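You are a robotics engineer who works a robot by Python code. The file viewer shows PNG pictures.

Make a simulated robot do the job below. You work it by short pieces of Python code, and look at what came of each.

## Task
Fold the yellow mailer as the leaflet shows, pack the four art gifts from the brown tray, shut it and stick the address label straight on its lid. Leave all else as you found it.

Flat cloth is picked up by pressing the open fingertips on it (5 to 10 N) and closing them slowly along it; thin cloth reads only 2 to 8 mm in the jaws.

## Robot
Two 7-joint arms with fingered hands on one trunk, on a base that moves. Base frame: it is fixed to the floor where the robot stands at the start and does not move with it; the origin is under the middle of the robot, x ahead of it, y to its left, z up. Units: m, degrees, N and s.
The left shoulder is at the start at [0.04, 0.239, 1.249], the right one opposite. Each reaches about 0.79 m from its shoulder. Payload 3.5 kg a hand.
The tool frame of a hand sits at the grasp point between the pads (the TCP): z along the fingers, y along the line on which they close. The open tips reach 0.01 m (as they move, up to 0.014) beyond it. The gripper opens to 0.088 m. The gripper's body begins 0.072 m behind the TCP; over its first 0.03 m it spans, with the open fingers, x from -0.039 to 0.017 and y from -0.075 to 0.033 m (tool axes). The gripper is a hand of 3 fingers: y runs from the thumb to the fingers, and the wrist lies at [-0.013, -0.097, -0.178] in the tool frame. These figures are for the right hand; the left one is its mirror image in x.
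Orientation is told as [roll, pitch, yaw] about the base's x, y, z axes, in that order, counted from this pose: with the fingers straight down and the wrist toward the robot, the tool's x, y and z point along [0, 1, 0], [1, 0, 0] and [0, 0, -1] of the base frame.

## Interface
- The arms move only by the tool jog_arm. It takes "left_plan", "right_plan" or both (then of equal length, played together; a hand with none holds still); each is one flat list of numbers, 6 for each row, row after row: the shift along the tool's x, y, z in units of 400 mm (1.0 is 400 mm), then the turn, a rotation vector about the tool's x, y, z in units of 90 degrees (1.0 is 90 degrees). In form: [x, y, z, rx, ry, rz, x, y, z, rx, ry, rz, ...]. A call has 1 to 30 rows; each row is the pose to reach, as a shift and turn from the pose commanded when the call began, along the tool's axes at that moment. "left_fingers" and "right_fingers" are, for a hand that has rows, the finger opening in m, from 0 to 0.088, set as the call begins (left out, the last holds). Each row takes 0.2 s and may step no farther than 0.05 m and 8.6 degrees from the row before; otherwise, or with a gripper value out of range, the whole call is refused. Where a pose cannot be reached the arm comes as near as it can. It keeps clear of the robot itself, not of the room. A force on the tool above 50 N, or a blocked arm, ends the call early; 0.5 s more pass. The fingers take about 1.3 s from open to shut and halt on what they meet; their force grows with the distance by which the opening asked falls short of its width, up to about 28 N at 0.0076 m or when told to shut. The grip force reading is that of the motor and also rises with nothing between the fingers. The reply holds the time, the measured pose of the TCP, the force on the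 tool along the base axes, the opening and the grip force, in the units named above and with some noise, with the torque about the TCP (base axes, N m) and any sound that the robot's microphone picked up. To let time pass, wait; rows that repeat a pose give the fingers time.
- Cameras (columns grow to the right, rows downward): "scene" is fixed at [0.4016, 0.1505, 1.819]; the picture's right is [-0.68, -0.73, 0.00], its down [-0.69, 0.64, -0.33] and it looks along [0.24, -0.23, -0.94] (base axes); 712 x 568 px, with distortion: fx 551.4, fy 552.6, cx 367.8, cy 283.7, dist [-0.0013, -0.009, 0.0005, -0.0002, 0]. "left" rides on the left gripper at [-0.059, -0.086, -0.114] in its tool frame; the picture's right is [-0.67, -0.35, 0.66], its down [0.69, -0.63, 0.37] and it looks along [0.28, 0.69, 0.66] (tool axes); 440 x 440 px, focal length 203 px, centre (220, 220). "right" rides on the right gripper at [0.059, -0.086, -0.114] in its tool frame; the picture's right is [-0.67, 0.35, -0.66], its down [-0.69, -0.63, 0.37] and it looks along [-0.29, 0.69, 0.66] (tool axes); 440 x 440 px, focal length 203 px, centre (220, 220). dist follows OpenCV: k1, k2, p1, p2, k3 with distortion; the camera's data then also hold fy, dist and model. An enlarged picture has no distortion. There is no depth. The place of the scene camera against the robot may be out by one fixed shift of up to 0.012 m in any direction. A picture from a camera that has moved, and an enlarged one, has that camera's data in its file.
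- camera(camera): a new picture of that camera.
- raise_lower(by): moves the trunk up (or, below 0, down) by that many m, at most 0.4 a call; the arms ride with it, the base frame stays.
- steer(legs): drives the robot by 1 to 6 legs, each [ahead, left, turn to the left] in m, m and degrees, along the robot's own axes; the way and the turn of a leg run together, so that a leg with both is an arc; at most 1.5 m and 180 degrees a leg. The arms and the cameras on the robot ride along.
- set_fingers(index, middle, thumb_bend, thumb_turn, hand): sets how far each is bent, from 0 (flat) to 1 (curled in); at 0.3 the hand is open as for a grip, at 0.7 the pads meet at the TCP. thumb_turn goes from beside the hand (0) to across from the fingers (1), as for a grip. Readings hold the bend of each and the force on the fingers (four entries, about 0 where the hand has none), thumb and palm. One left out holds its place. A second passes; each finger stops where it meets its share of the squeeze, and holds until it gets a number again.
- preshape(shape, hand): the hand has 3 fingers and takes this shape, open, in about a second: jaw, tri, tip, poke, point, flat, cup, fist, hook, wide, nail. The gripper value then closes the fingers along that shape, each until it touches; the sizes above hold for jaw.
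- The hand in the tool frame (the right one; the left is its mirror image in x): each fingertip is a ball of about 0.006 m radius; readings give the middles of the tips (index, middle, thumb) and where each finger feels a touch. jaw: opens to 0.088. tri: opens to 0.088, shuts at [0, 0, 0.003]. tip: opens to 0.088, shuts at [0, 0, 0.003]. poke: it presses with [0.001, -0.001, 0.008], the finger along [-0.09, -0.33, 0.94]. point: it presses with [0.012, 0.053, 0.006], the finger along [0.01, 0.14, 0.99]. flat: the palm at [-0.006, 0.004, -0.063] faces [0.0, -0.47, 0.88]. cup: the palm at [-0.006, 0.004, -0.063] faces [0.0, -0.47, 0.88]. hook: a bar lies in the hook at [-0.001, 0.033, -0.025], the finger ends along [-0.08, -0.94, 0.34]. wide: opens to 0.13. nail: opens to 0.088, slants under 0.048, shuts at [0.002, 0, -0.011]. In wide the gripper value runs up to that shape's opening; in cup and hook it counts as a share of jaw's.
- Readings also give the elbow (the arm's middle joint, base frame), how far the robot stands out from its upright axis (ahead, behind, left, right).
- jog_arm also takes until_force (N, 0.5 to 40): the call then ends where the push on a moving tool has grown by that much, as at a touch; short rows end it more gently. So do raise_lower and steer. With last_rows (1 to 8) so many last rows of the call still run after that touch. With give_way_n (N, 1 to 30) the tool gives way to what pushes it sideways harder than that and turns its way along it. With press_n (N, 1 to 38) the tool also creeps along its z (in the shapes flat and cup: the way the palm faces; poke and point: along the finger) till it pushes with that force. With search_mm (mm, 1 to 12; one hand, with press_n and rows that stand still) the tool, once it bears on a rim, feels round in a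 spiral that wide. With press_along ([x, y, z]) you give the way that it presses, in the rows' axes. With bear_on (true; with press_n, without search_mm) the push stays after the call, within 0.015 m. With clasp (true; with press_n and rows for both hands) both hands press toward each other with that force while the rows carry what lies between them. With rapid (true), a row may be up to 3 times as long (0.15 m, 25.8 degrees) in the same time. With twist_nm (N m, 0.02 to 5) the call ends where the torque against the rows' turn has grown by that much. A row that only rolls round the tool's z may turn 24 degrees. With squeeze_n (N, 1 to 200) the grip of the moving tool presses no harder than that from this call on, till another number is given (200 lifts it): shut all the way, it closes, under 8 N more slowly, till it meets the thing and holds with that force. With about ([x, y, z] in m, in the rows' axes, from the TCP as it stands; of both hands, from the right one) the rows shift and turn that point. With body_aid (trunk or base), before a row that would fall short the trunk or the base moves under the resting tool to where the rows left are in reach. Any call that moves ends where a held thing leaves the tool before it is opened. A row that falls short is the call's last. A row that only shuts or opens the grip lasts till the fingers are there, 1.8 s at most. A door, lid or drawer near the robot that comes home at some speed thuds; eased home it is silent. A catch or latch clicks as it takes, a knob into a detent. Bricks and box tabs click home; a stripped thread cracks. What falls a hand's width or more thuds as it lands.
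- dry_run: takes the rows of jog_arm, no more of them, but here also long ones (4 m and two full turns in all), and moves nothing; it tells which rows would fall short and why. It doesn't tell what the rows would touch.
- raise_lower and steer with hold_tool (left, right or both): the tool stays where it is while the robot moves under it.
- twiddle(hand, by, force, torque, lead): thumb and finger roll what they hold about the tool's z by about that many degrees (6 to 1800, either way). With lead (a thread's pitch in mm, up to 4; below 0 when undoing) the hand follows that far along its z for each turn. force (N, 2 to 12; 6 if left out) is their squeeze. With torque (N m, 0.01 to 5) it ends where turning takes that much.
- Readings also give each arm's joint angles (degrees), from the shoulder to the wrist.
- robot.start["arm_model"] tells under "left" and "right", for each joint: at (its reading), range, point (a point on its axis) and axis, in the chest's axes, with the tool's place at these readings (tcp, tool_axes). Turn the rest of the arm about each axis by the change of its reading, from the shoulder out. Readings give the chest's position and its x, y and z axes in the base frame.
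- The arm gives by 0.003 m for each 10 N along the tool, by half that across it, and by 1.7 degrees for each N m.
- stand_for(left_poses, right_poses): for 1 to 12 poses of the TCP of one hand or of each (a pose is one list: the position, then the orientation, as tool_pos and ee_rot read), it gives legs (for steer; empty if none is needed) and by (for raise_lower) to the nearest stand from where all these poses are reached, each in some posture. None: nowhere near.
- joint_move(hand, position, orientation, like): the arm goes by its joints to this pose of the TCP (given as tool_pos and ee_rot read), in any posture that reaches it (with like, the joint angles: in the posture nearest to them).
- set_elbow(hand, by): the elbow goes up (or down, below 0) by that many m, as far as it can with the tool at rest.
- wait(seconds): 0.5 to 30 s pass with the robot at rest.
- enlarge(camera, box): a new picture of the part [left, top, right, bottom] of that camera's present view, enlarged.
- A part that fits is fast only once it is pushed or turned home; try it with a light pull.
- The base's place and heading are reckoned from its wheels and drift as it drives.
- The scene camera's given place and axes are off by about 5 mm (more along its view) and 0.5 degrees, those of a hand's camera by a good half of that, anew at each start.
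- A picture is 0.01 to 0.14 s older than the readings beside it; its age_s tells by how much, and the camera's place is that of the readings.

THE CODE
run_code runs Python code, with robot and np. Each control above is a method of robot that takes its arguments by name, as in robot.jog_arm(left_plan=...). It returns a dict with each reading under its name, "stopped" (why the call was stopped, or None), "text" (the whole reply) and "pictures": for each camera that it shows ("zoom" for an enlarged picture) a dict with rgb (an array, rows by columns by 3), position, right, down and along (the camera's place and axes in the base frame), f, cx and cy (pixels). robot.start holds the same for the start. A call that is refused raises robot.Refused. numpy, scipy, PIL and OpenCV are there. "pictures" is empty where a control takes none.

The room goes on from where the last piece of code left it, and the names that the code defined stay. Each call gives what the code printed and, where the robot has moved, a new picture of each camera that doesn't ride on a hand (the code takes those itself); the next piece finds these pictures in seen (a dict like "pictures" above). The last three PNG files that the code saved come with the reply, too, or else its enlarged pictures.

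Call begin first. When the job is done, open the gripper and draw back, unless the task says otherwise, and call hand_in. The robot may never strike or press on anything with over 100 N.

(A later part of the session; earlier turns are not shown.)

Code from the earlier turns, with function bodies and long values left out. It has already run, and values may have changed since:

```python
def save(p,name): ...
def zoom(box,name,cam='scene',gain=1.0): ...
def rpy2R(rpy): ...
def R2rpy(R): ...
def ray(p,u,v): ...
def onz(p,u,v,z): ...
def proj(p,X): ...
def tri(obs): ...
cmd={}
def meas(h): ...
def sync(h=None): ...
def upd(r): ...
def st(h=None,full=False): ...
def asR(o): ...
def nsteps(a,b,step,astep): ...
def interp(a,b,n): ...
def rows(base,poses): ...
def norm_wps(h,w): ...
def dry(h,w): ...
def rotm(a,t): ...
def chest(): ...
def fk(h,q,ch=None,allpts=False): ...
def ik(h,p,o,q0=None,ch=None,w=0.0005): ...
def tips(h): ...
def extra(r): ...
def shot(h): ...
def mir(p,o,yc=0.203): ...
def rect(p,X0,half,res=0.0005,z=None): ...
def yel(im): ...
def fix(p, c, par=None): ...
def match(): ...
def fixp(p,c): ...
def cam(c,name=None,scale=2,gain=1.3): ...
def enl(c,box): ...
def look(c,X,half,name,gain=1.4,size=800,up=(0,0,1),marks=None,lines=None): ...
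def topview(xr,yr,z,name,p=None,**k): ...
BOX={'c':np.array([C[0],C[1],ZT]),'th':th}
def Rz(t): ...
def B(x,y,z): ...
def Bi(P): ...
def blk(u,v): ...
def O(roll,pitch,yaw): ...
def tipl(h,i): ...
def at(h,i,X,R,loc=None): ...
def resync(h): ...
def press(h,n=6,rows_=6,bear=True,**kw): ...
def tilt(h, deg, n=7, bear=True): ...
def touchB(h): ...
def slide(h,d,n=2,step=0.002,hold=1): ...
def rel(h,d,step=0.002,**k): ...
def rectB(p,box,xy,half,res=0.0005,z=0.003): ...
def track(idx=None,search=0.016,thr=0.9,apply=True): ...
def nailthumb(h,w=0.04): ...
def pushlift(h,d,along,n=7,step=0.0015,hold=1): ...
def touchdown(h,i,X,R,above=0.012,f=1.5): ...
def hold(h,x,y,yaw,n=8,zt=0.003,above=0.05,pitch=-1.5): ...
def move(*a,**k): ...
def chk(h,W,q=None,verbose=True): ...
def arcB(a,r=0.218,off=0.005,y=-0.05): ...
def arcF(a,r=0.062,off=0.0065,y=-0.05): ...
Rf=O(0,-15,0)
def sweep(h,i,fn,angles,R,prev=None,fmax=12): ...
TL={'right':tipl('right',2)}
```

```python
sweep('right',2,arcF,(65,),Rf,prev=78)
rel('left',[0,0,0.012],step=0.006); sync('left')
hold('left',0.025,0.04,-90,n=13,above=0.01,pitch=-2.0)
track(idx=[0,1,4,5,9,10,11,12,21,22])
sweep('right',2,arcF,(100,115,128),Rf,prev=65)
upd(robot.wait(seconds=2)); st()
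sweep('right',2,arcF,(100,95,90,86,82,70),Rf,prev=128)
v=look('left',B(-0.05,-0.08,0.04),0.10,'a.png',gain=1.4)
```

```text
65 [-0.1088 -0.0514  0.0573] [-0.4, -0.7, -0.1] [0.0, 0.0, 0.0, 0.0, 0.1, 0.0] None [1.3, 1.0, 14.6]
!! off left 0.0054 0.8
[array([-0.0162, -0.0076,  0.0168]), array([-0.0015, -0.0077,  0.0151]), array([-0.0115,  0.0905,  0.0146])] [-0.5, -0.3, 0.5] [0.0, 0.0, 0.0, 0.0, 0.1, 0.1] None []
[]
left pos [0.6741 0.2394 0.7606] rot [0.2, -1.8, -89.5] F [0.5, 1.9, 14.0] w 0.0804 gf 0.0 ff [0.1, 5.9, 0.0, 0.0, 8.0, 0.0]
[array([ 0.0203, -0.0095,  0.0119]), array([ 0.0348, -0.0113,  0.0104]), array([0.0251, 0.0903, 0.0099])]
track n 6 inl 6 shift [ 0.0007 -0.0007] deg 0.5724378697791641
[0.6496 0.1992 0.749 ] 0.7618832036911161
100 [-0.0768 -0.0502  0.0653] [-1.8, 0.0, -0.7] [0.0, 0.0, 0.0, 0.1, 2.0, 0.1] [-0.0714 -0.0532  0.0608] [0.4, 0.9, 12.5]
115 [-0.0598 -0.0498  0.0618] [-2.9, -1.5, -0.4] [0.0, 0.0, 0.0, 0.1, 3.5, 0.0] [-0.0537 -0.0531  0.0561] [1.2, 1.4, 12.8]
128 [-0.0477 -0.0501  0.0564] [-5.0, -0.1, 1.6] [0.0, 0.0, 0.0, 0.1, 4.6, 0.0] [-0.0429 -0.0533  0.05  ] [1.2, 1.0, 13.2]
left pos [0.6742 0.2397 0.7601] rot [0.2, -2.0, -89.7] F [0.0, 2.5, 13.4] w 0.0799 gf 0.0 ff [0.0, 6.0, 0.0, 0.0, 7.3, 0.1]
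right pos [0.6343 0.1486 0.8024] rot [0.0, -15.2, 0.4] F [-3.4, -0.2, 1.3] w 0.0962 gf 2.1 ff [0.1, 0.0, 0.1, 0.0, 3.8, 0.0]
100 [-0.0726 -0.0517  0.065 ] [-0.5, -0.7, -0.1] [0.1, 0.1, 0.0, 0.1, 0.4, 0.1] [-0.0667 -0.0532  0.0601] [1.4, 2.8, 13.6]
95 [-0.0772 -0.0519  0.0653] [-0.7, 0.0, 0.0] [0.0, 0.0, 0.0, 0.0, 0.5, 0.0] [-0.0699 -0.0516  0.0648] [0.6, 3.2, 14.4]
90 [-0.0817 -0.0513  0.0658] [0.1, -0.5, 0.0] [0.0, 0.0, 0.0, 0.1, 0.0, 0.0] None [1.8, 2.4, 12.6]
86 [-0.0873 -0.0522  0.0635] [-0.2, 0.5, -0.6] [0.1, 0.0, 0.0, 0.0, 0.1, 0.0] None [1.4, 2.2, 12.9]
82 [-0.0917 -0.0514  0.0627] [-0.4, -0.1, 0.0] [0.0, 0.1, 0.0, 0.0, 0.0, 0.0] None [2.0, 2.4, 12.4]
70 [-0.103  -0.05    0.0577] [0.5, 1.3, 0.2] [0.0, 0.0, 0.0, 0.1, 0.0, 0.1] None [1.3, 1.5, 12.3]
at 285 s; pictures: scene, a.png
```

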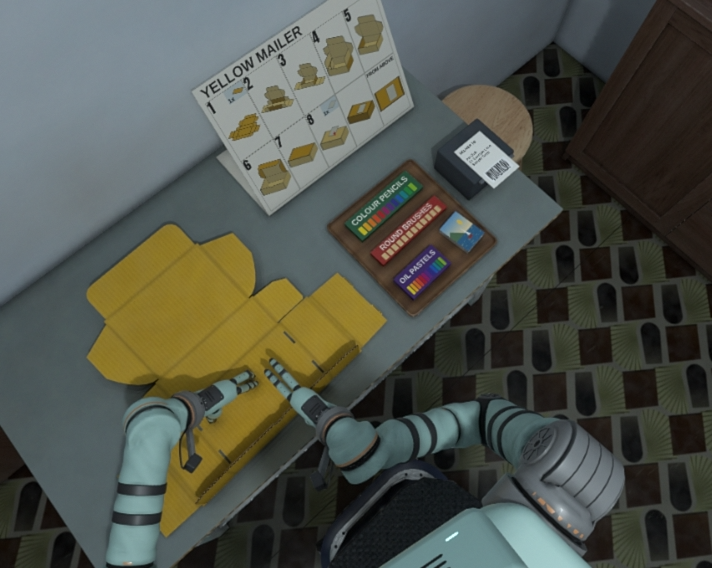

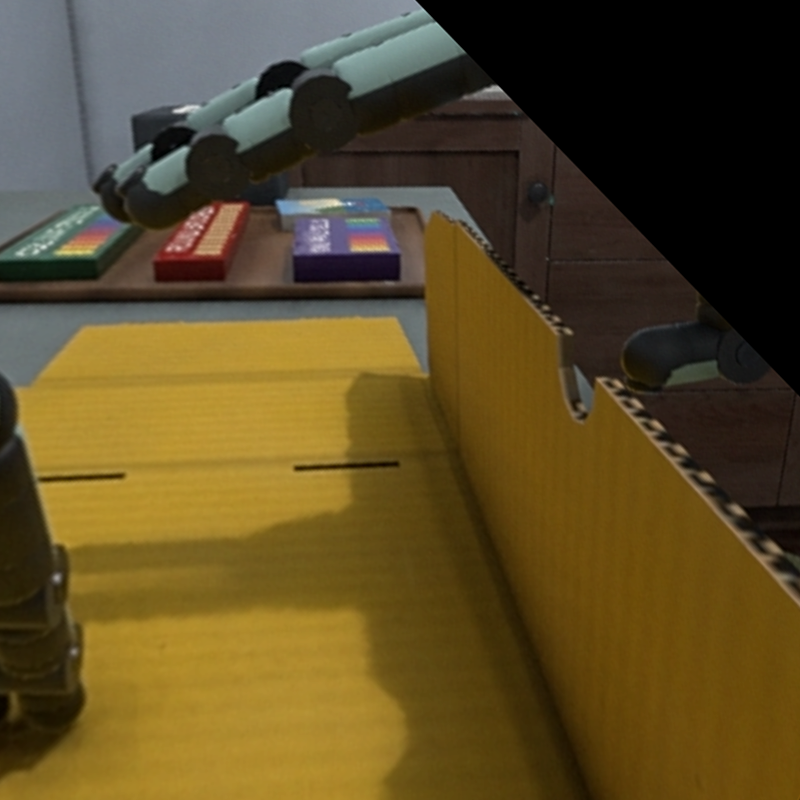

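```python
from matplotlib.path import Path as MPath
```

```text
Traceback (most recent call last):
  File "code42", line 2, in <module>
    from matplotlib.path import Path as MPath
ModuleNotFoundError: No module named 'matplotlib'
at 285 s; pictures: none, as the robot has not moved
```

```python
ANG=dict(front=91,back=18,lid=0,tuck=0,dustL=0,dustR=0,efL=0,efR=0,ebL=0,ebR=0,sideL=0,sideR=0,sp1L=0,sp1R=0,sp2L=0,sp2R=0)
def child(par,o,u,a):
    # par=(O,U,V,N); hinge at local point o, child extends along local direction u; valley fold a
    O_,U,V,N=par; P=O_+o[0]*U+o[1]*V; d=u[0]*U+u[1]*V; a=np.radians(a)
    U2=np.cos(a)*d+np.sin(a)*N; N2=-np.sin(a)*d+np.cos(a)*N
    return P,U2,N2
def panels(A=None):
    A={**ANG,**(A or {})}; out={}; ex,ey,ez=np.eye(3)
    base=(np.array([0,0,0.0025]),ex,ey,ez)
    out['base']=(base,[(-.078,-.122),(.078,-.122),(.078,.122),(-.078,.122)])
    for nm,s,k in(('front',-1,'ef'),('back',1,'eb')):
        P,U,N=child(base,(s*0.078,0),(s,0),A[nm]); w=(P,U,ey,N)
        out[nm]=(w,[(0,-.121),(.075,-.121),(.075,.121),(0,.121)])
        for sd,t in(('L',1),('R',-1)):
            P2,U2,N2=child(w,(0,t*0.121),(0,t),A[k+sd])
            out[k+sd]=((P2,U2,U,N2),[(0,.002),(.073,.003),(.073,.058),(.048,.070),(0,.073)])
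    w=out['back'][0]; P,U,N=child(w,(0.075,0),(1,0),A['lid']); l=(P,U,ey,N)
    out['lid']=(l,[(0,-.113),(.151,-.113),(.151,.113),(0,.113)])
    P2,U2,N2=child(l,(0.151,0),(1,0),A['tuck']); out['tuck']=((P2,U2,ey,N2),[(0,-.108),(.05,-.108),(.064,-.102),(.069,-.088),(.069,.088),(.064,.102),(.05,.108),(0,.108)])
    for sd,t in(('L',1),('R',-1)):
        P2,U2,N2=child(l,(0,t*0.113),(0,t),A['dust'+sd]); out['dust'+sd]=((P2,U2,U,N2),[(0,.002),(.022,.01),(.047,.035),(.066,.065),(.066,.122),(0,.146)])
        P,U3,N3=child(base,(0,t*0.123),(0,t),A['side'+sd]); s_=(P,U3,ex,N3); out['side'+sd]=(s_,[(0,-.078),(.076,-.078),(.076,.078),(0,.078)])
        P,U3,N3=child(s_,(0.076,0),(1,0),A['sp1'+sd]); s_=(P,U3,ex,N3); out['sp'+sd]=(s_,[(0,-.075),(.007,-.075),(.007,.075),(0,.075)])
        P,U3,N3=child(s_,(0.007,0),(1,0),A['sp2'+sd]); s_=(P,U3,ex,N3); out['in'+sd]=(s_,[(0,-.075),(.073,-.072),(.073,.072),(0,.075)])
    return out
def PP(name,u,v,n=0,A=None):
    (O_,U,V,N),_=panels(A)[name]; return B(*(O_+u*U+v*V+n*N))
def wires(A=None,only=None):
    L=[]
    for k,((O_,U,V,N),poly) in panels(A).items():
        if only is None or k in only: L.append([B(*(O_+u*U+v*V)) for u,v in poly+poly[:1]])
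    return L
def polydist(Pts,fr,poly):
    O_,U,V,N=fr; D=Pts-O_; u=D@U;v=D@V;n=D@N
    q=np.stack([u,v],1); poly=np.array(poly); inside=np.ones(len(q),bool); dm=np.full(len(q),9.)
    ar=np.sum(poly[:,0]*np.roll(poly[:,1],-1)-poly[:,1]*np.roll(poly[:,0],-1))
    for a,b in zip(poly,np.roll(poly,-1,0)):
        e=b-a; w=q-a; inside&=((e[0]*w[:,1]-e[1]*w[:,0])*ar>=0)
        t=np.clip(w@e/(e@e),0,1); dm=np.minimum(dm,np.linalg.norm(w-t[:,None]*e,axis=1))
    dm[inside]=0; return np.hypot(dm,n)
MCPi=(0.008,0.0237,-0.068);MCPm=(-0.009,0.025,-0.065);CMC=(0.006,-0.022,-0.084)
SH={'jaw':dict(i=[MCPi,(.006,.044,-.034),(.005,.05,-.013),(.005,.049,.002)],m=[MCPm,(-.009,.045,-.032),(-.009,.051,-.011),(-.009,.05,.003)],t=[CMC,(.003,-.042,-.048),(.001,-.05,-.02),(0,-.05,.001)]),
 'shut':dict(i=[MCPi,(.006,.024,-.029),(.005,.014,-.01),(.005,.006,.003)],m=[MCPm,(-.009,.025,-.027),(-.009,.014,-.009),(-.009,.006,.003)],t=[CMC,(.003,-.024,-.044),(.001,-.017,-.016),(0,-.007,.003)]),
 'point':dict(i=[MCPi,(.01,.045,-.033),(.011,.052,-.013),(.012,.0524,0.0)],m=[MCPm,(-.009,.016,-.028),(-.008,-.003,-.034),(-.008,-.0055,-.048)],t=[CMC,(.012,-.0175,-.04),(.014,.007,-.021),(.0147,.026,-.022)]),
 'poke':dict(i=[MCPi,(.005,.01,-.028),(.003,.002,-.008),(.0027,-.001,.0027)],m=[MCPm,(-.008,.025,-.022),(-.007,.003,-.022),(-.006,-.003,-.039)],t=[CMC,(.005,-.04,-.042),(.005,-.02,-.02),(.005,-.003,-.034)]),
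 'nt':dict(i=[MCPi,(.009,.055,-.044),(.01,.071,-.03),(.0103,.081,-.0207)],m=[MCPm,(-.009,.059,-.04),(-.009,.077,-.026),(-.009,.089,-.0156)],t=[CMC,(.003,-.038,-.0465),(.001,-.046,-.019),(0,-.027,-.011)])}
def chain(pts,rs,step=0.005):
    o=[]
    for a,b,r in zip(pts[:-1],pts[1:],rs):
        a=np.array(a,float);b=np.array(b,float);n=max(1,int(np.linalg.norm(b-a)/step))
        o+=[np.r_[a+(b-a)*k/n,r] for k in range(n+1)]
    return np.array(o)
def handmodel(shape):
    s=SH[shape]; P={}
    P['index']=chain(s['i'],[.007,.0065,.006]);P['middle']=chain(s['m'],[.007,.0065,.006]);P['thumb']=chain(s['t'],[.013,.007,.0065])
    P['palm']=np.vstack([chain([(.004,.018,-.072),(.002,-.045,-.104)],[.014]),chain([(-.011,.018,-.07),(-.012,-.045,-.104)],[.013])])
    P['wrist']=np.vstack([chain([(-.0126,-.056,-.124),(-.0126,-.064,-.134)],[.032]),[[-.0126,-.097,-.178,.05]]])
    P['cam']=np.vstack([chain([(-.0126,-.064,-.134),(.062,-.094,-.122)],[.009]),[[.063,-.096,-.124,.022]]])
    return P
HM={k:handmodel(k) for k in SH}
def handpts(h,shape,pose,q=None):
    out={}
    for k,a in HM[shape].items():
        l=a[:,:3]*([-1,1,1] if h=='left' else 1); out[k]=(pose[0]+l@pose[1].T,a[:,3])
    if q is not None:
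        J=fk(h,q,allpts=True); c=chain([J[5],J[4],J[3]],[.042,.05],0.015); out['arm']=(c[:,:3],c[:,3])
    return out
def clear(h,shape,pose,A=None,q=None,thr=0.012,other=None):
    Pn=panels(A); res=[]; hp=handpts(h,shape,pose,q)
    for k,(X,r) in hp.items():
        Xb=(X-BOX['c'])@Rz(BOX['th'])
        for n,(fr,poly) in Pn.items():
            d=(polydist(Xb,fr,poly)-r).min()-0.001
            if d<thr: res.append((round(d*1000),k,n))
        on=X[:,0]+r>0.52
        if on.any():
            d=(np.hypot(np.maximum(0,0.522-X[on,0]),np.maximum(0,X[on,2]-0.7505))-r[on]).min()
            if d<thr: res.append((round(d*1000),k,'table'))
        if other is not None:
            for k2,(X2,r2) in other.items():
                d=(np.linalg.norm(X[:,None]-X2[None],axis=2)-r[:,None]-r2[None]).min()
                if d<thr+0.01: res.append((round(d*1000),k,'o_'+k2))
    return sorted(res)
move(right=[(cmd['right'][0]+[-0.01,0,0.05],None),(B(-0.08,-0.25,0.14),O(0,-10,50))],quiet=True)
v=look('scene',B(0.08,0,0.03),0.30,'a.png',lines=wires(),gain=1.5,size=1000)
v=look('right',B(0.10,0,0.03),0.22,'b.png',lines=wires(),gain=1.3,size=1000)
```

```text
!! off right 0.1429 35.4
  >> right hand out of reach, approached as far as the arm can: row 5 (row 5: joint 4 at its end (1 is at the shoulder); short by 0.007 m and 2.0 degrees)
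at 289 s; pictures: scene, a.png, b.png
```

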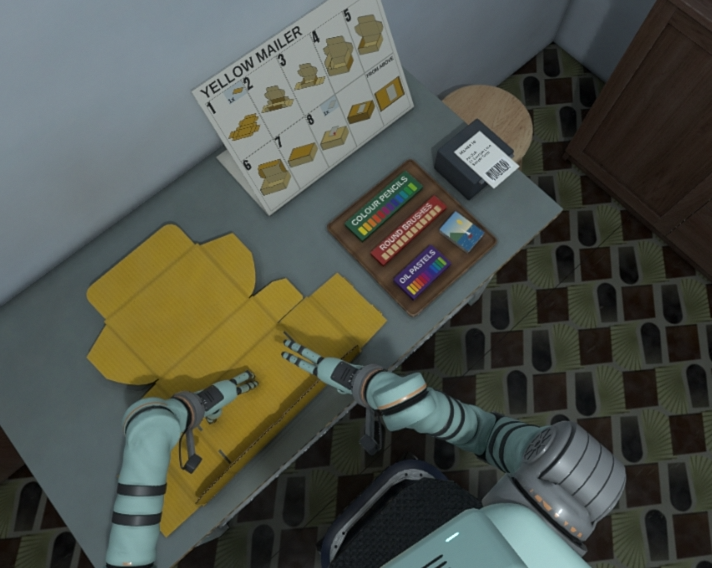

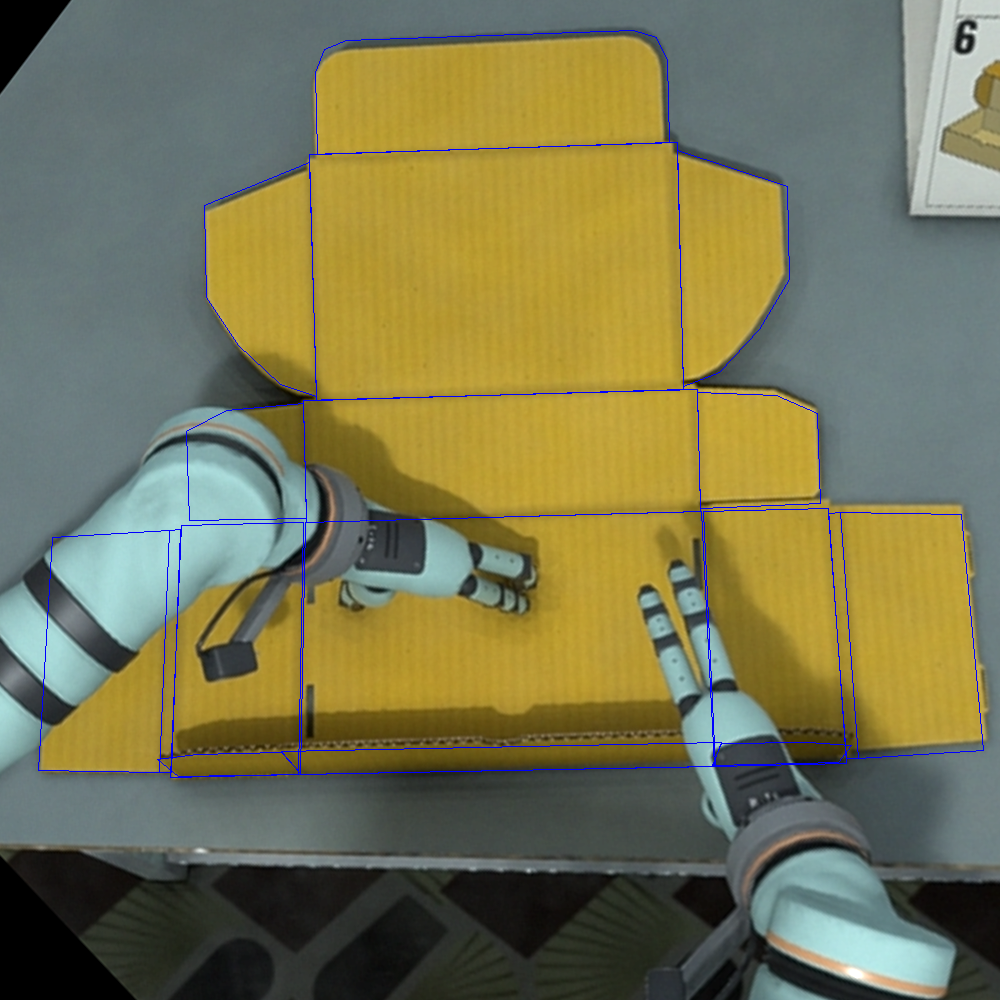

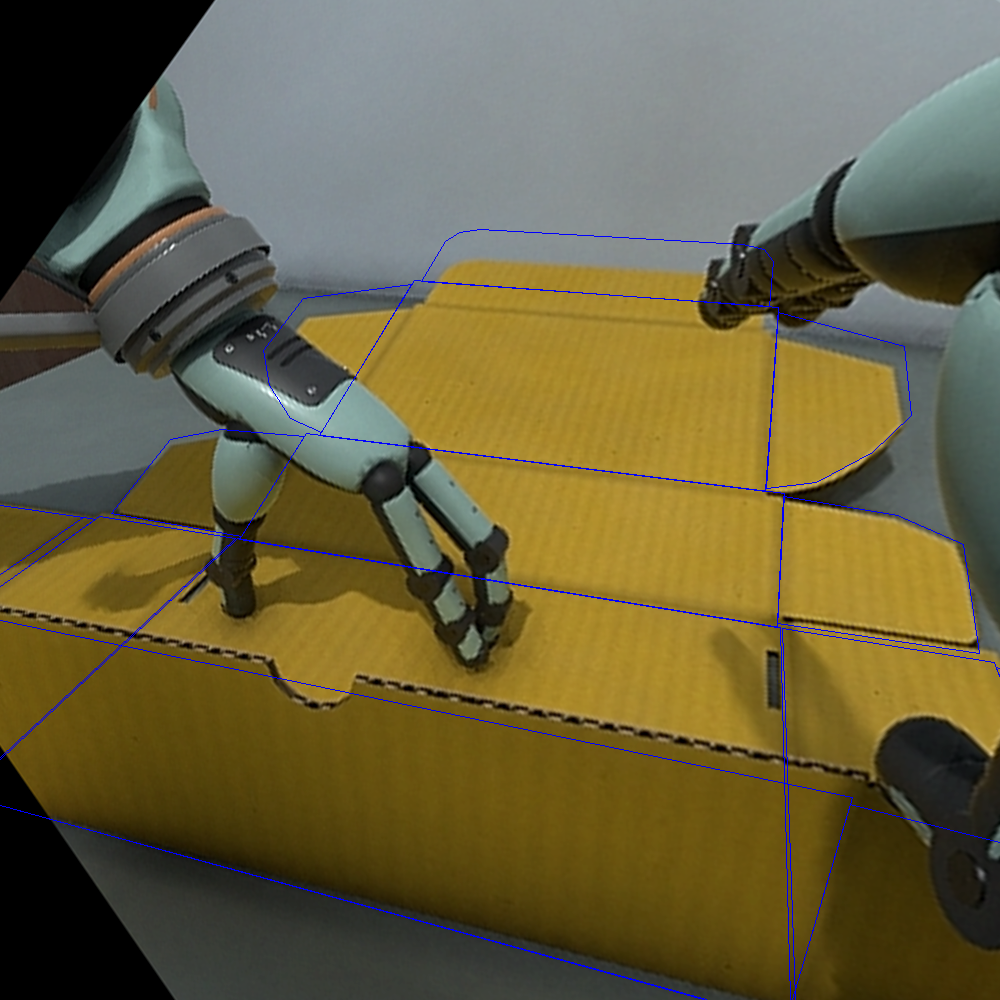

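```python
sync('right')
r=dry('right',[(B(0.0,-0.22,0.14),O(0,-10,50))]); print({k:v for k,v in r.items() if k not in('text','pictures')})
r=dry('right',[(B(0.0,-0.22,0.14),O(0,-10,50)),(B(0.5,-0.22,0.14),O(0,-10,50))]); print({k:v for k,v in r.items() if k not in('text','pictures')})
move(right=(B(0.0,-0.20,0.14),O(0,-10,30)))
r=upd(robot.preshape(shape='flat',hand='right')); r=upd(robot.wait(seconds=0.5)); print(r['right_fingertips'],r['right_bend'])
track(idx=[0,1,4,5,6,7,9,10,11,12,21,22])
v=look('left',cmd['right'][0]+[0,0,0.03],0.13,'a.png',marks=tips('right'))
v=look('scene',cmd['right'][0]+[0,0,0.03],0.15,'b.png',marks=tips('right'))
```

```text
every row is in reach
right fingertips at the last pose, as now bent (base frame): [[0.692, 0.043, 0.925], [0.712, 0.038, 0.922], [0.633, -0.044, 0.897]]
{'stopped': None, 'every row is in reach': '', 'right fingertips at the last pose, as now bent (base frame)': [[0.692, 0.043, 0.925], [0.712, 0.038, 0.922], [0.633, -0.044, 0.897]]}
right hand would fall short: row 2 (row 2: the arm is stretched; short by 0.256 m and 0.0 degrees; no clear posture reaches the last pose from here; it does with the base 0.3 m ahead and 0.0 to the left; with body_aid the robot looks for a place from which the rows are in reach)
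right fingertips at the last pose, as now bent (base frame): [[1.192, 0.049, 0.925], [1.212, 0.043, 0.921], [1.133, -0.039, 0.896]]
{'stopped': None, 'right hand would fall short': 'row 2 (row 2: the arm is stretched; short by 0.256 m and 0.0 degrees; no clear posture reaches the last pose from here; it does with the base 0.3 m ahead and 0.0 to the left; with body_aid the robot looks for a place from which the rows are in reach)', 'right fingertips at the last pose, as now bent (base frame)': [[1.192, 0.049, 0.925], [1.212, 0.043, 0.921], [1.133, -0.039, 0.896]]}
right pos [ 0.6521 -0.0019  0.8914] rot [-0.2, -10.0, 30.6] F [-0.7, -0.8, 0.6] w 0.0936 gf 0.0 ff [0.1, 0.0, 0.0, 0.1, 0.1, 0.0]
[[0.0097, 0.0811, -0.0209], [-0.0094, 0.0893, -0.0156], [0.0337, 0.0479, -0.0387]] [0.0, 0.0, 0.7, 0.0]
track n 7 inl 4 shift [ 0.002  -0.0011] deg 0.7111909902383229
[0.6516 0.1982 0.749 ] 1.473074193929439
at 295 s; pictures: scene, a.png, b.png
```

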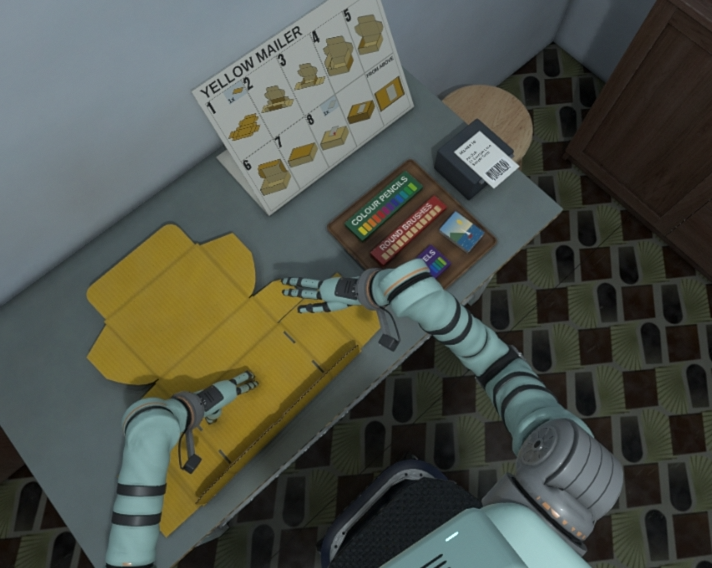

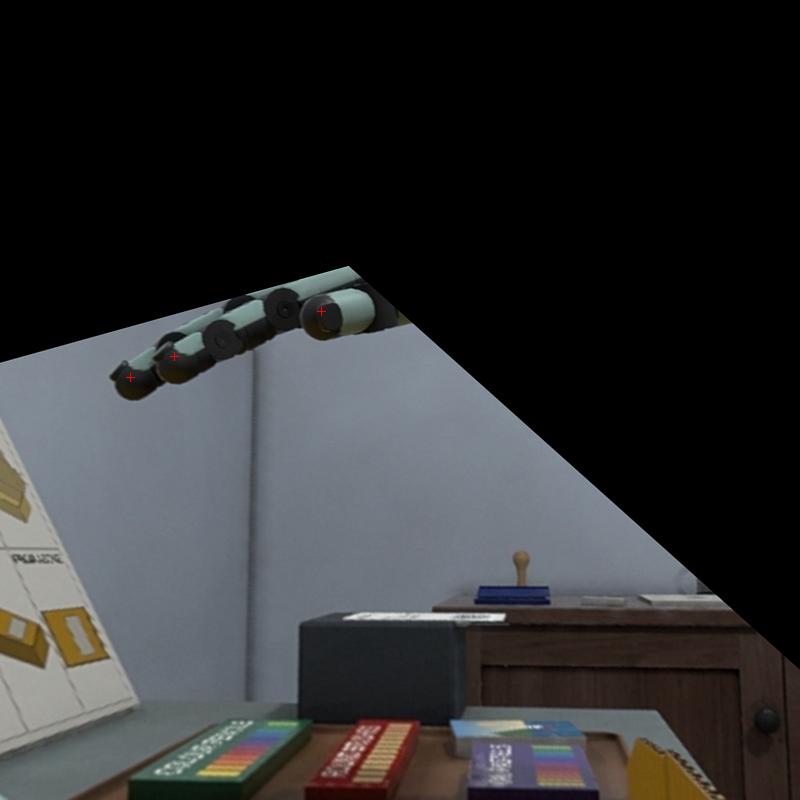

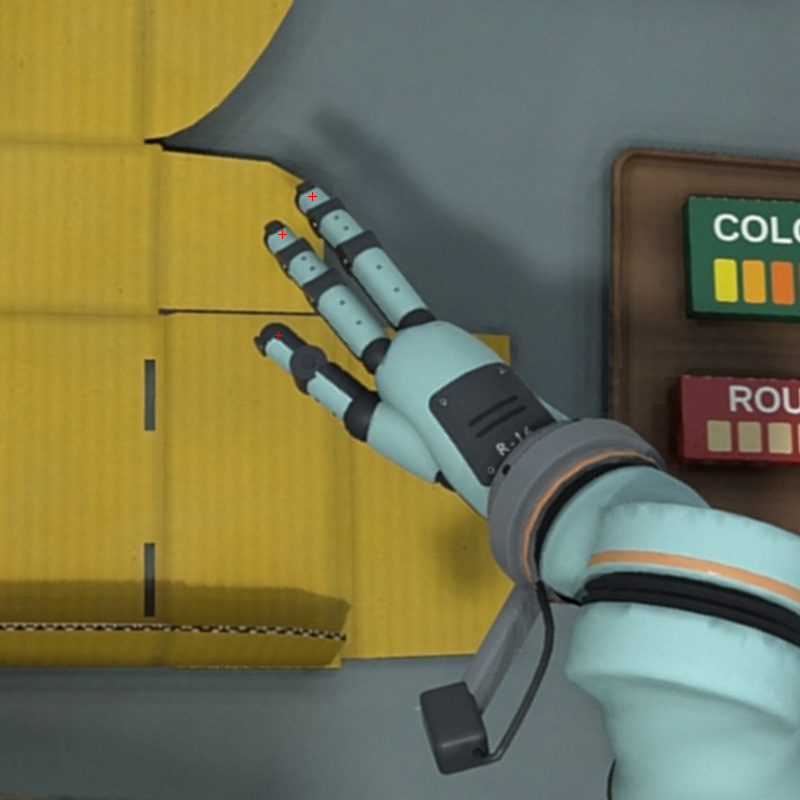

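```python
SH['flat']=dict(i=SH['nt']['i'],m=SH['nt']['m'],t=[(.008,-.02,-.084),(.022,.01,-.064),(.03,.032,-.049),(.0337,.048,-.039)]); HM['flat']=handmodel('flat')
ft=np.array([0,0.783,0.622]); nt_=np.array([0,-0.622,0.783])
def FO(h,yaw,tilt,rho):
    # flat hand: fingers along yaw, tilted down by tilt, thumb side rolled up by rho
    y,t,r_=np.radians([yaw,tilt,rho*(1 if h=='right' else -1)])
    f=np.array([np.cos(t)*np.cos(y),np.cos(t)*np.sin(y),-np.sin(t)]); l=np.array([-np.sin(y),np.cos(y),0]); n=np.cross(l,f)
    if n[2]>0: n=-n
    Q=rotm(f,r_); l=Q@l; n=Q@n
    return Rz(BOX['th'])@np.array([l,f,n]).T@np.array([[1,0,0],ft,nt_])
print(np.linalg.det(FO('right',70,20,40)),R2rpy(FO('right',0,38.5,0)),FO('right',90,0,80)[:,0])
MID={'right':np.array([-0.009,0.089,-0.0156]),'left':np.array([0.009,0.089,-0.0156])}
def lidpt(a,r,y,off):
    a=np.radians(a); return B(0.078+r*np.cos(a)+off*np.sin(a),y,0.0025+r*np.sin(a)-off*np.cos(a))
def lidpose(a):
    yaw=np.interp(a,[15,60,90,125],[52,62,78,88]); tilt=np.interp(a,[15,60,125],[18,18,15]); rho=np.interp(a,[15,60,125],[25,70,110])
    y=np.interp(a,[15,60,90,125],[-0.135,-0.125,-0.09,-0.06]); r_=np.interp(a,[15,60,90],[0.165,0.15,0.14])
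    return at('right',1,lidpt(a,r_,y,np.interp(a,[15,40],[0.028,0.012])),FO('right',yaw,tilt,rho),loc=MID['right'])
q=None
for a in (15,25,40,60,75,90,105,125):
    P=lidpose(a); q,e,ea=ik('right',*P,q0=q)
    print(a,np.round(q),round(e,4),round(ea,1),clear('right','flat',P,{'back':a},q=q))
for (x,y,roll,pitch,yaw) in((-0.02,0.06,0,-2,-90),(-0.02,0.07,20,-2,-90),(-0.02,0.07,-20,-2,-90),(-0.03,0.07,-15,-2,-90),(-0.015,0.07,-25,-2,-90),(-0.01,0.07,-30,-2,-90)):
    P=(B(x,y,0.012),Rz(BOX['th'])@rotm([0,1,0],np.radians(roll))@rpy2R([0,pitch,yaw])); q,e,ea=ik('left',*P)
    print(x,y,roll,np.round(q),round(e,4),[c for c in clear('left','jaw',P,{'back':127},q=q) if c[2] not in('base','table')])
```

```text
0.999973 [-0.      0.0371  1.4731] [-0.1736 -0.0045  0.9848]
15 [ 64.  21.   3.  24.  99. -74. -40.] 0.0 0.0 [(-7, 'index', 'dustR'), (-5, 'middle', 'dustR'), (4, 'thumb', 'dustR'), (11, 'middle', 'table')]
25 [ 59.  23.   1.  39. 103. -82. -18.] 0.0 0.0 [(-7, 'middle', 'dustR'), (-6, 'index', 'dustR'), (8, 'index', 'lid')]
40 [ 54.  23.   6.  56. 107. -95.  10.] 0.0 0.0 [(-7, 'middle', 'dustR'), (2, 'index', 'dustR'), (9, 'index', 'lid')]
60 [  49.   21.   11.   69.  115. -109.   41.] 0.0 0.0 [(-7, 'middle', 'dustR'), (-2, 'index', 'dustR'), (6, 'index', 'lid'), (10, 'middle', 'lid')]
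75 [  49.   20.   12.   73.  125. -120.   56.] 0.0 0.0 [(-7, 'middle', 'dustR'), (-6, 'index', 'dustR'), (-6, 'index', 'lid'), (2, 'middle', 'lid'), (11, 'palm', 'dustR')]
90 [  47.   20.   10.   75.  136. -126.   68.] 0.0 0.0 [(-9, 'palm', 'dustR'), (-8, 'index', 'dustR'), (-8, 'middle', 'dustR'), (-5, 'thumb', 'dustR'), (0, 'index', 'lid'), (0, 'middle', 'lid'), (0, 'thumb', 'lid')]
105 [  43.   22.    6.   82.  142. -124.   77.] 0.0 0.0 [(-12, 'palm', 'dustR'), (-10, 'thumb', 'dustR'), (-1, 'middle', 'dustR'), (2, 'middle', 'lid'), (7, 'index', 'dustR'), (10, 'index', 'lid'), (12, 'thumb', 'lid')]
125 [  38.   22.    2.   87.  147. -122.   86.] 0.0 0.0 [(5, 'middle', 'lid'), (6, 'palm', 'dustR'), (11, 'middle', 'dustR')]
-0.02 0.06 0 [ 52.  39. -44.  96. 101. -77. -18.] 0.0 [(-22, 'wrist', 'dustL'), (-20, 'wrist', 'lid'), (-14, 'arm', 'dustL'), (-13, 'palm', 'lid'), (-10, 'cam', 'dustL'), (-9, 'palm', 'dustL'), (7, 'thumb', 'sideL'), (11, 'cam', 'lid')]
-0.02 0.07 20 [ 59.  36. -47.  78. 124. -90. -17.] 0.0 [(-17, 'cam', 'dustL'), (-14, 'palm', 'lid'), (-8, 'thumb', 'lid'), (-6, 'palm', 'dustL'), (0, 'thumb', 'sideL'), (4, 'middle', 'lid'), (4, 'thumb', 'dustL'), (4, 'wrist', 'dustL'), (7, 'wrist', 'lid'), (8, 'palm', 'back'), (11, 'index', 'lid')]
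-0.02 0.07 -20 [ 41.  40. -40. 110.  76. -70. -21.] 0.0 [(-21, 'wrist', 'dustL'), (-13, 'arm', 'dustL'), (-3, 'wrist', 'lid'), (0, 'thumb', 'sideL'), (11, 'thumb', 'front'), (12, 'cam', 'dustL')]
-0.03 0.07 -15 [ 44.  43. -43. 109.  82. -69. -18.] 0.0 [(-22, 'wrist', 'dustL'), (-14, 'arm', 'dustL'), (-4, 'wrist', 'lid'), (0, 'thumb', 'sideL'), (9, 'palm', 'front'), (9, 'thumb', 'front'), (10, 'cam', 'dustL')]
-0.015 0.07 -25 [ 40.  40. -40. 112.  70. -66. -23.] 0.0 [(-15, 'wrist', 'dustL'), (-7, 'arm', 'dustL'), (0, 'thumb', 'sideL'), (2, 'wrist', 'lid'), (8, 'thumb', 'front'), (10, 'palm', 'front')]
-0.01 0.07 -30 [ 38.  40. -40. 113.  64. -63. -25.] 0.0 [(-7, 'wrist', 'dustL'), (0, 'thumb', 'sideL'), (1, 'arm', 'dustL'), (6, 'thumb', 'front'), (7, 'palm', 'front'), (8, 'wrist', 'lid')]
at 295 s; pictures: none, as the robot has not moved
```

```python
def go(h,W,step=0.03,astep=6,**k):
    # free move with a dry run first
    Wn=norm_wps(h,W); P=[];cur=cmd[h]
    for w in Wn: P+=interp(cur,w,nsteps(cur,w,0.08,20)); cur=w
    if len(P)>30: P=Wn
    r=robot.dry_run(**{h+'_plan':rows(cmd[h],P)})
    if 'every row is in reach' not in r['text']:
        print('DRY',r['text'].split('\n')[0]); raise RuntimeError('out of reach')
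    k.setdefault('quiet',True)
    r=move(**{h:Wn},step=step,astep=astep,**k)
    m=meas(h)
    if np.linalg.norm(m[0]-Wn[-1][0])>0.008: st(h); raise RuntimeError('did not arrive')
    return r
def lidpose(a):
    yaw=np.interp(a,[15,60,80],[52,60,68]); tilt=18; rho=np.interp(a,[15,60,80],[15,65,85])
    y=np.interp(a,[15,60,80],[-0.132,-0.128,-0.122]); r_=np.interp(a,[15,60],[0.17,0.16])
    return at('right',1,lidpt(a,r_,y,np.interp(a,[15,40],[0.030,0.019])),FO('right',yaw,tilt,rho),loc=MID['right'])
q=None
for a in (15,25,40,60,78):
    P=lidpose(a); q,e,ea=ik('right',*P,q0=q)
    print(a,np.round(q),round(e,4),round(ea,1),clear('right','flat',P,{'back':a},q=q),[c for c in clear('left','jaw',meas('left'),{'back':a+4}) if c[2]!='base'])
P0=lidpose(14); f=P0[1]@ft
Pa=(P0[0]-np.array([0.02,0.06,0]),P0[1]); print(Bi(Pa[0]+Pa[1]@MID['right']),clear('right','flat',Pa,{'back':16}))
go('right',[(Pa[0]+[0,0,0.06],Pa[1])]); sync('right')
go('right',[Pa],step=0.015)
v=look('right',PP('dustR',0.05,0.09),0.07,'a.png',marks=tips('right'),lines=wires(only=['dustR','ebR']))
v=look('scene',PP('dustR',0.05,0.09),0.16,'b.png',marks=tips('right'))
```

```text
15 [ 67.  19.  13.  19.  88. -72. -53.] 0.0 0.0 [(-7, 'index', 'dustR'), (-5, 'middle', 'dustR'), (-4, 'thumb', 'dustR'), (10, 'middle', 'table')] [(1, 'thumb', 'table'), (2, 'middle', 'table'), (3, 'index', 'table')]
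25 [ 61.  19.  12.  36.  91. -83. -28.] 0.0 0.0 [(-8, 'middle', 'dustR'), (-6, 'index', 'dustR'), (9, 'index', 'lid')] [(1, 'thumb', 'table'), (2, 'middle', 'table'), (3, 'index', 'table')]
40 [ 56.  18.  15.  53.  96. -99.   3.] 0.0 0.0 [(-7, 'middle', 'dustR'), (-5, 'index', 'dustR'), (6, 'index', 'lid')] [(1, 'thumb', 'table'), (2, 'middle', 'table'), (3, 'index', 'table')]
60 [  52.   15.   21.   69.  107. -116.   39.] 0.0 0.0 [(-7, 'middle', 'dustR'), (-6, 'index', 'dustR'), (7, 'index', 'lid')] [(1, 'thumb', 'table'), (2, 'middle', 'table'), (3, 'index', 'table')]
78 [  50.   15.   22.   77.  123. -130.   68.] 0.0 0.0 [(-7, 'index', 'dustR'), (-7, 'middle', 'dustR'), (8, 'index', 'lid'), (8, 'thumb', 'dustR')] [(1, 'thumb', 'table'), (2, 'middle', 'table'), (3, 'index', 'table')]
[ 0.2287 -0.1915  0.0145] [(7, 'middle', 'table')]
at 302 s; pictures: scene, a.png, b.png
```

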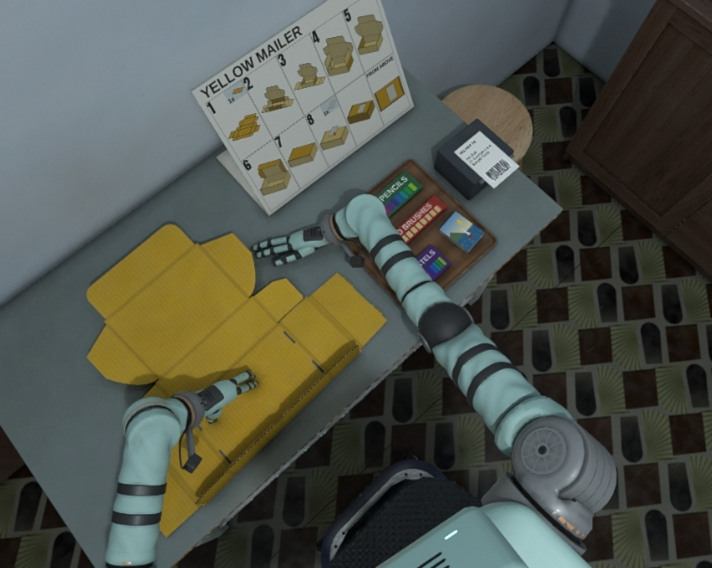

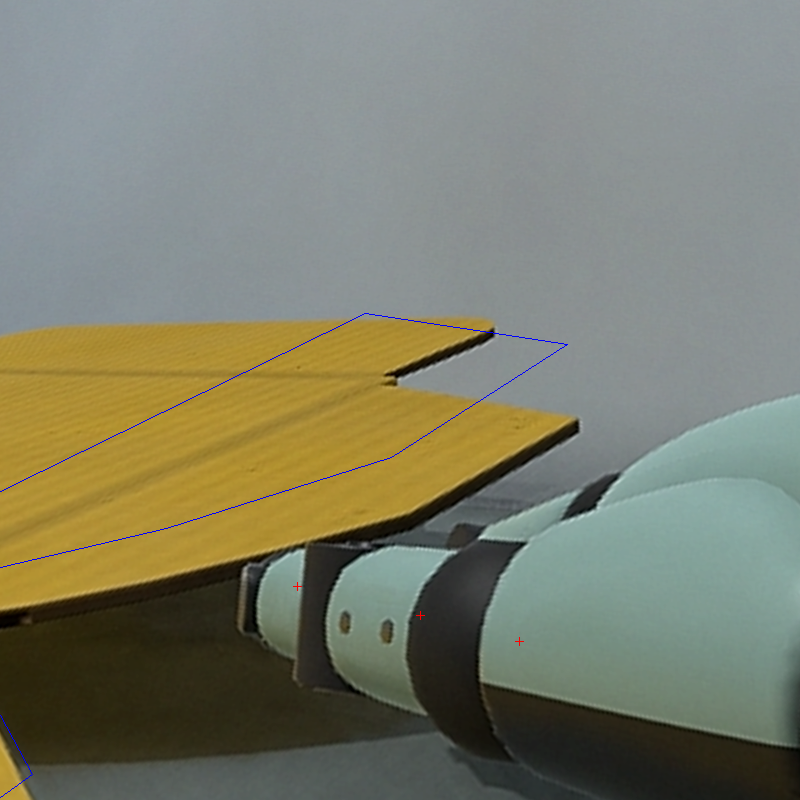

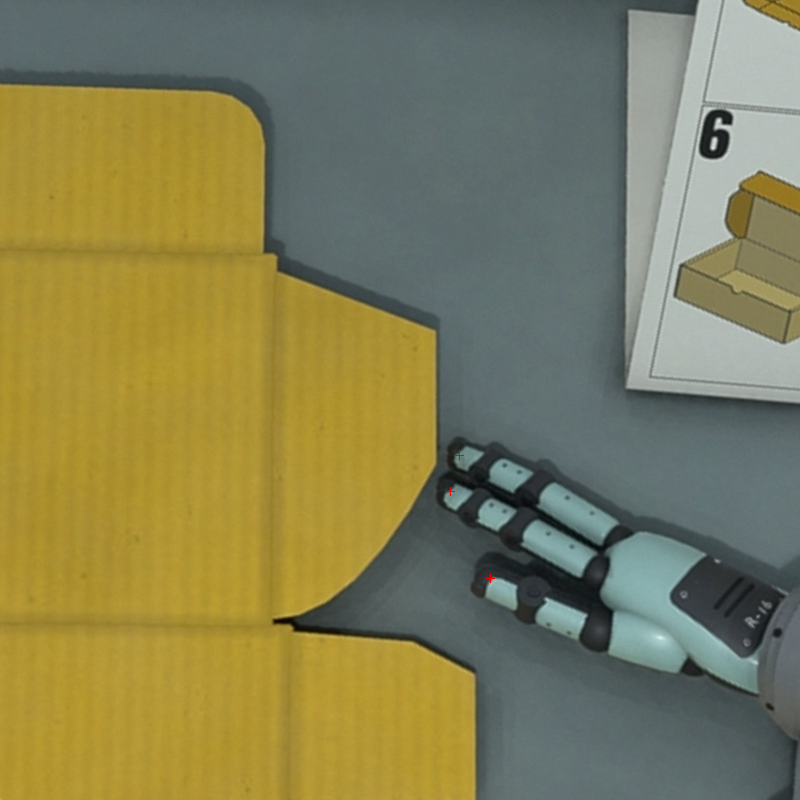

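```python
r=upd(robot.set_fingers(hand='right',thumb_bend=0.0,thumb_turn=0.0)); r=upd(robot.wait(seconds=0.7)); print(r['right_fingertips'],r['right_bend'])
tt=np.array(r['right_fingertips'][2]); c0=np.array([.008,-.02,-.084])
SH['spread']=dict(i=SH['nt']['i'],m=SH['nt']['m'],t=[c0,c0+(tt-c0)*0.45,c0+(tt-c0)*0.77,tt]); HM['spread']=handmodel('spread')
ANG.update(back=17,lid=-5,front=93)
v=look('right',PP('dustR',0.05,0.09),0.07,'a.png',marks=tips('right'),lines=wires(only=['dustR','ebR']))
def lidpose(a):
    yaw=np.interp(a,[14,35,60,80],[52,58,66,74]); tilt=np.interp(a,[14,35,60],[18,15,12]); rho=np.interp(a,[14,22,38,80],[15,50,125,100])
    y=np.interp(a,[14,35,45,80],[-0.152,-0.148,-0.125,-0.115]); r_=np.interp(a,[14,60],[0.168,0.155])
    return at('right',1,lidpt(a,r_,y,np.interp(a,[14,40],[0.028,0.019])),FO('right',yaw,tilt,rho),loc=MID['right'])
q=None
for a in (14,18,22,27,32,38,45,60,78):
    P=lidpose(a); q,e,ea=ik('right',*P,q0=q); A={'back':max(17,a+1)}
    (O_,U,V,N),_=panels(A)['dustR']; d=Bi(P[0]+P[1]@tt)-O_
    print(a,np.round(q),round(e,4),'thumb w,s,n',np.round([d@U,d@V,d@N],3),clear('right','spread',P,A,q=q))
```

```text
[[0.0097, 0.0811, -0.0209], [-0.0094, 0.0893, -0.0156], [0.09, -0.0347, -0.0738]] [0.0, 0.0, 0.09, 0.0]
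14 [ 70.  21.  18.  11.  87. -73. -59.] 0.0002 thumb w,s,n [ 0.076 -0.055  0.041] [(-6, 'index', 'dustR'), (3, 'middle', 'dustR'), (8, 'middle', 'table')]
18 [ 71.  21.  24.  11.  86. -81. -40.] 0.0001 thumb w,s,n [ 0.073 -0.038  0.079] [(-7, 'index', 'dustR'), (-3, 'middle', 'dustR')]
22 [ 74.  23.  27.   5.  89. -86. -25.] 0.0 thumb w,s,n [ 0.077 -0.009  0.109] [(-7, 'index', 'dustR'), (-5, 'middle', 'dustR')]
27 [ 74.  24.  11.   4. 112. -94.  -1.] 0.0006 thumb w,s,n [0.09  0.039 0.133] [(-6, 'middle', 'dustR'), (-4, 'index', 'dustR')]
32 [  75.   25.    6.    4.  126. -101.   23.] 0.0017 thumb w,s,n [0.11  0.089 0.135] [(-6, 'middle', 'dustR'), (-5, 'index', 'dustR')]
38 [  75.   25.    5.    4.  136. -106.   51.] 0.0039 thumb w,s,n [0.133 0.138 0.107] [(-7, 'index', 'dustR'), (-7, 'middle', 'dustR')]
45 [  76.   24.    5.    4.  138. -111.   50.] 0.0061 thumb w,s,n [0.116 0.148 0.103] [(-6, 'index', 'dustR'), (-6, 'middle', 'dustR'), (12, 'middle', 'lid')]
60 [  78.   25.    6.    4.  144. -126.   51.] 0.0101 thumb w,s,n [0.11  0.167 0.088] [(-7, 'index', 'dustR'), (-7, 'middle', 'dustR'), (10, 'index', 'lid'), (10, 'middle', 'lid')]
78 [  80.   25.    7.    4.  153. -148.   56.] 0.0159 thumb w,s,n [0.103 0.193 0.062] [(-8, 'middle', 'dustR'), (-7, 'index', 'dustR'), (6, 'index', 'lid'), (8, 'middle', 'lid'), (10, 'palm', 'dustR')]
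at 306 s; pictures: scene, a.png
```

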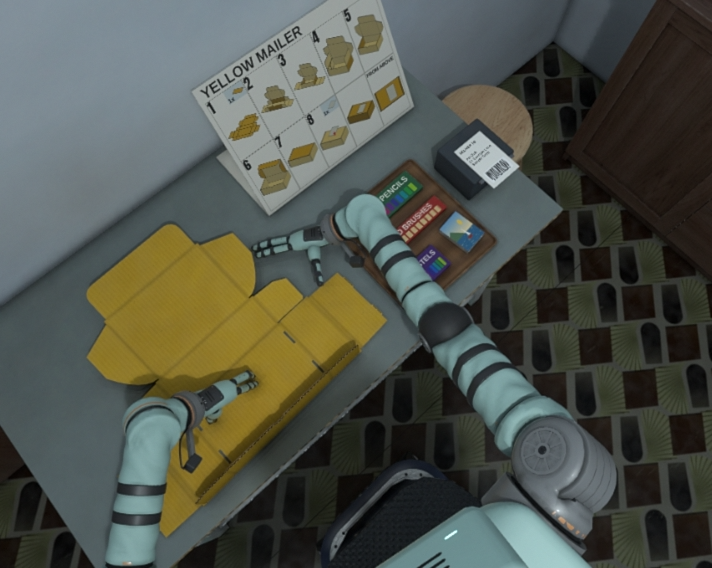

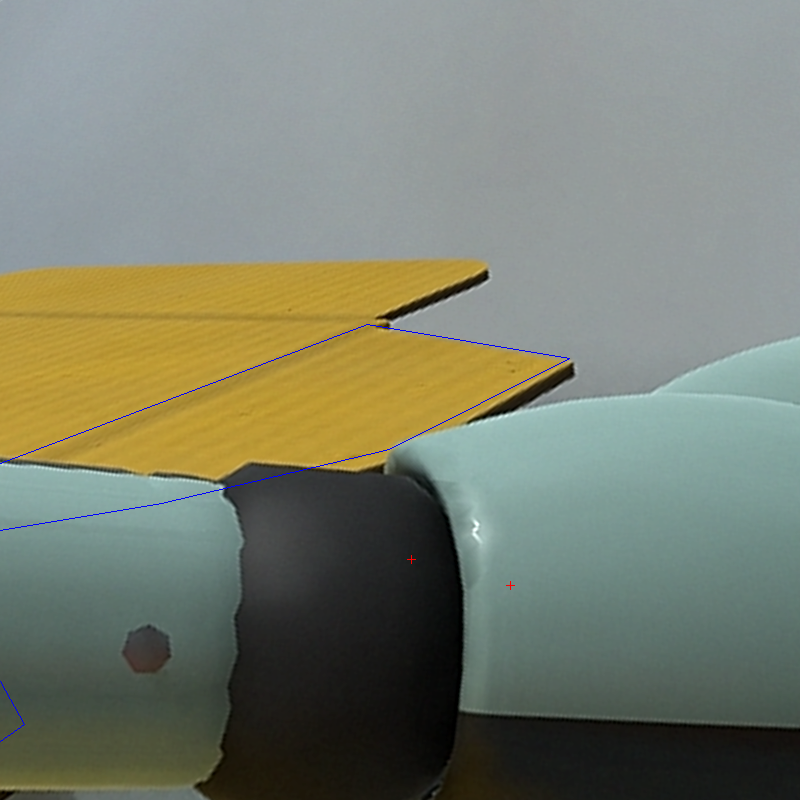

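```python
def lidpose(a):
    yaw=np.interp(a,[14,35,60,80],[50,52,62,70]); tilt=np.interp(a,[14,35,60],[17,15,12]); rho=np.interp(a,[14,60,80],[10,65,85])
    y=np.interp(a,[14,20,35,80],[-0.15,-0.145,-0.125,-0.115]); r_=np.interp(a,[14,60],[0.163,0.155])
    return at('right',1,lidpt(a,r_,y,np.interp(a,[14,40],[0.028,0.022])),FO('right',yaw,tilt,rho),loc=MID['right'])
q=None
for a in (14,20,27,35,45,60,78):
    P=lidpose(a); q,e,ea=ik('right',*P); A={'back':max(17,a+1)}
    print(a,np.round(q),round(e,4),clear('right','spread',P,A,q=q))
go('right',[lidpose(14)],step=0.004,until_force=4); st('right')
def sweepP(h,fn,angles,prev,fmax=10,da=4):
    for a in angles:
        aa=list(np.linspace(prev,a,int(np.ceil(abs(a-prev)/da))+1)[1:]); prev=a
        r=go(h,[fn(x) for x in aa],step=0.012,hold=2)
        o='left' if h=='right' else 'right'
        print(a,r[h+'_force'],r[h+'_finger forces'],touchB(h),r[o+'_force'])
        if np.linalg.norm(r[h+'_force'])>fmax or r['stopped']: print('halt'); return False
    return True
sweepP('right',lidpose,(20,28,40),14)
v=look('scene',B(0.1,-0.05,0.08),0.22,'a.png',lines=wires({'back':42},only=['back','lid','dustR','dustL','tuck']))
v=look('left',B(0.15,-0.1,0.1),0.16,'b.png',lines=wires({'back':42},only=['back','lid','dustR','dustL','tuck']))
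```

```text
14 [ 60.  18.  15.  31.  86. -73. -52.] 0.0 [(-4, 'index', 'dustR'), (3, 'middle', 'dustR'), (7, 'middle', 'table')]
20 [ 58.  18.  15.  39.  87. -78. -39.] 0.0 [(-7, 'index', 'dustR'), (-6, 'middle', 'dustR')]
27 [ 55.  16.  16.  47.  88. -84. -25.] 0.0 [(-7, 'middle', 'dustR'), (-6, 'index', 'dustR'), (11, 'index', 'lid')]
35 [ 53.  15.  16.  55.  91. -90.  -9.] 0.0 [(-7, 'middle', 'dustR'), (-6, 'index', 'dustR'), (0, 'index', 'lid')]
45 [  53.   13.   22.   58.   96. -102.    6.] 0.0 [(-7, 'middle', 'dustR'), (-3, 'index', 'dustR'), (1, 'index', 'lid')]
60 [  54.    9.   31.   64.  106. -122.   33.] 0.0 [(-7, 'middle', 'dustR'), (-5, 'index', 'dustR'), (0, 'index', 'lid'), (12, 'middle', 'lid')]
78 [  55.    6.   38.   71.  124. -147.   70.] 0.0 [(-7, 'index', 'dustR'), (-7, 'middle', 'dustR'), (3, 'index', 'lid'), (10, 'middle', 'lid'), (12, 'palm', 'dustR')]
right pos [0.8335 0.0065 0.7202] rot [10.1, -20.7, 44.8] F [0.5, -0.4, -0.1] w 0.138 gf 0.1 ff [0.5, 0.0, 0.1, 0.0, 0.0, 0.0]
20 [-0.1, -0.2, -1.2] [1.4, 0.1, 0.0, 0.0, 0.0, 0.0] [array([ 0.1909, -0.1691,  0.0621]), None, None] [0.1, 2.9, 13.0]
28 [-0.6, -1.6, -1.8] [2.1, 0.1, 0.0, 0.0, 0.0, 0.1] [array([ 0.1771, -0.1682,  0.089 ]), None, None] [0.6, 3.1, 13.1]
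40 [0.4, 0.0, -1.8] [1.9, 0.0, 0.1, 0.0, 0.1, 0.0] [array([ 0.1593, -0.1646,  0.1189]), None, None] [0.4, 1.7, 12.3]
at 316 s; pictures: scene, a.png, b.png
```

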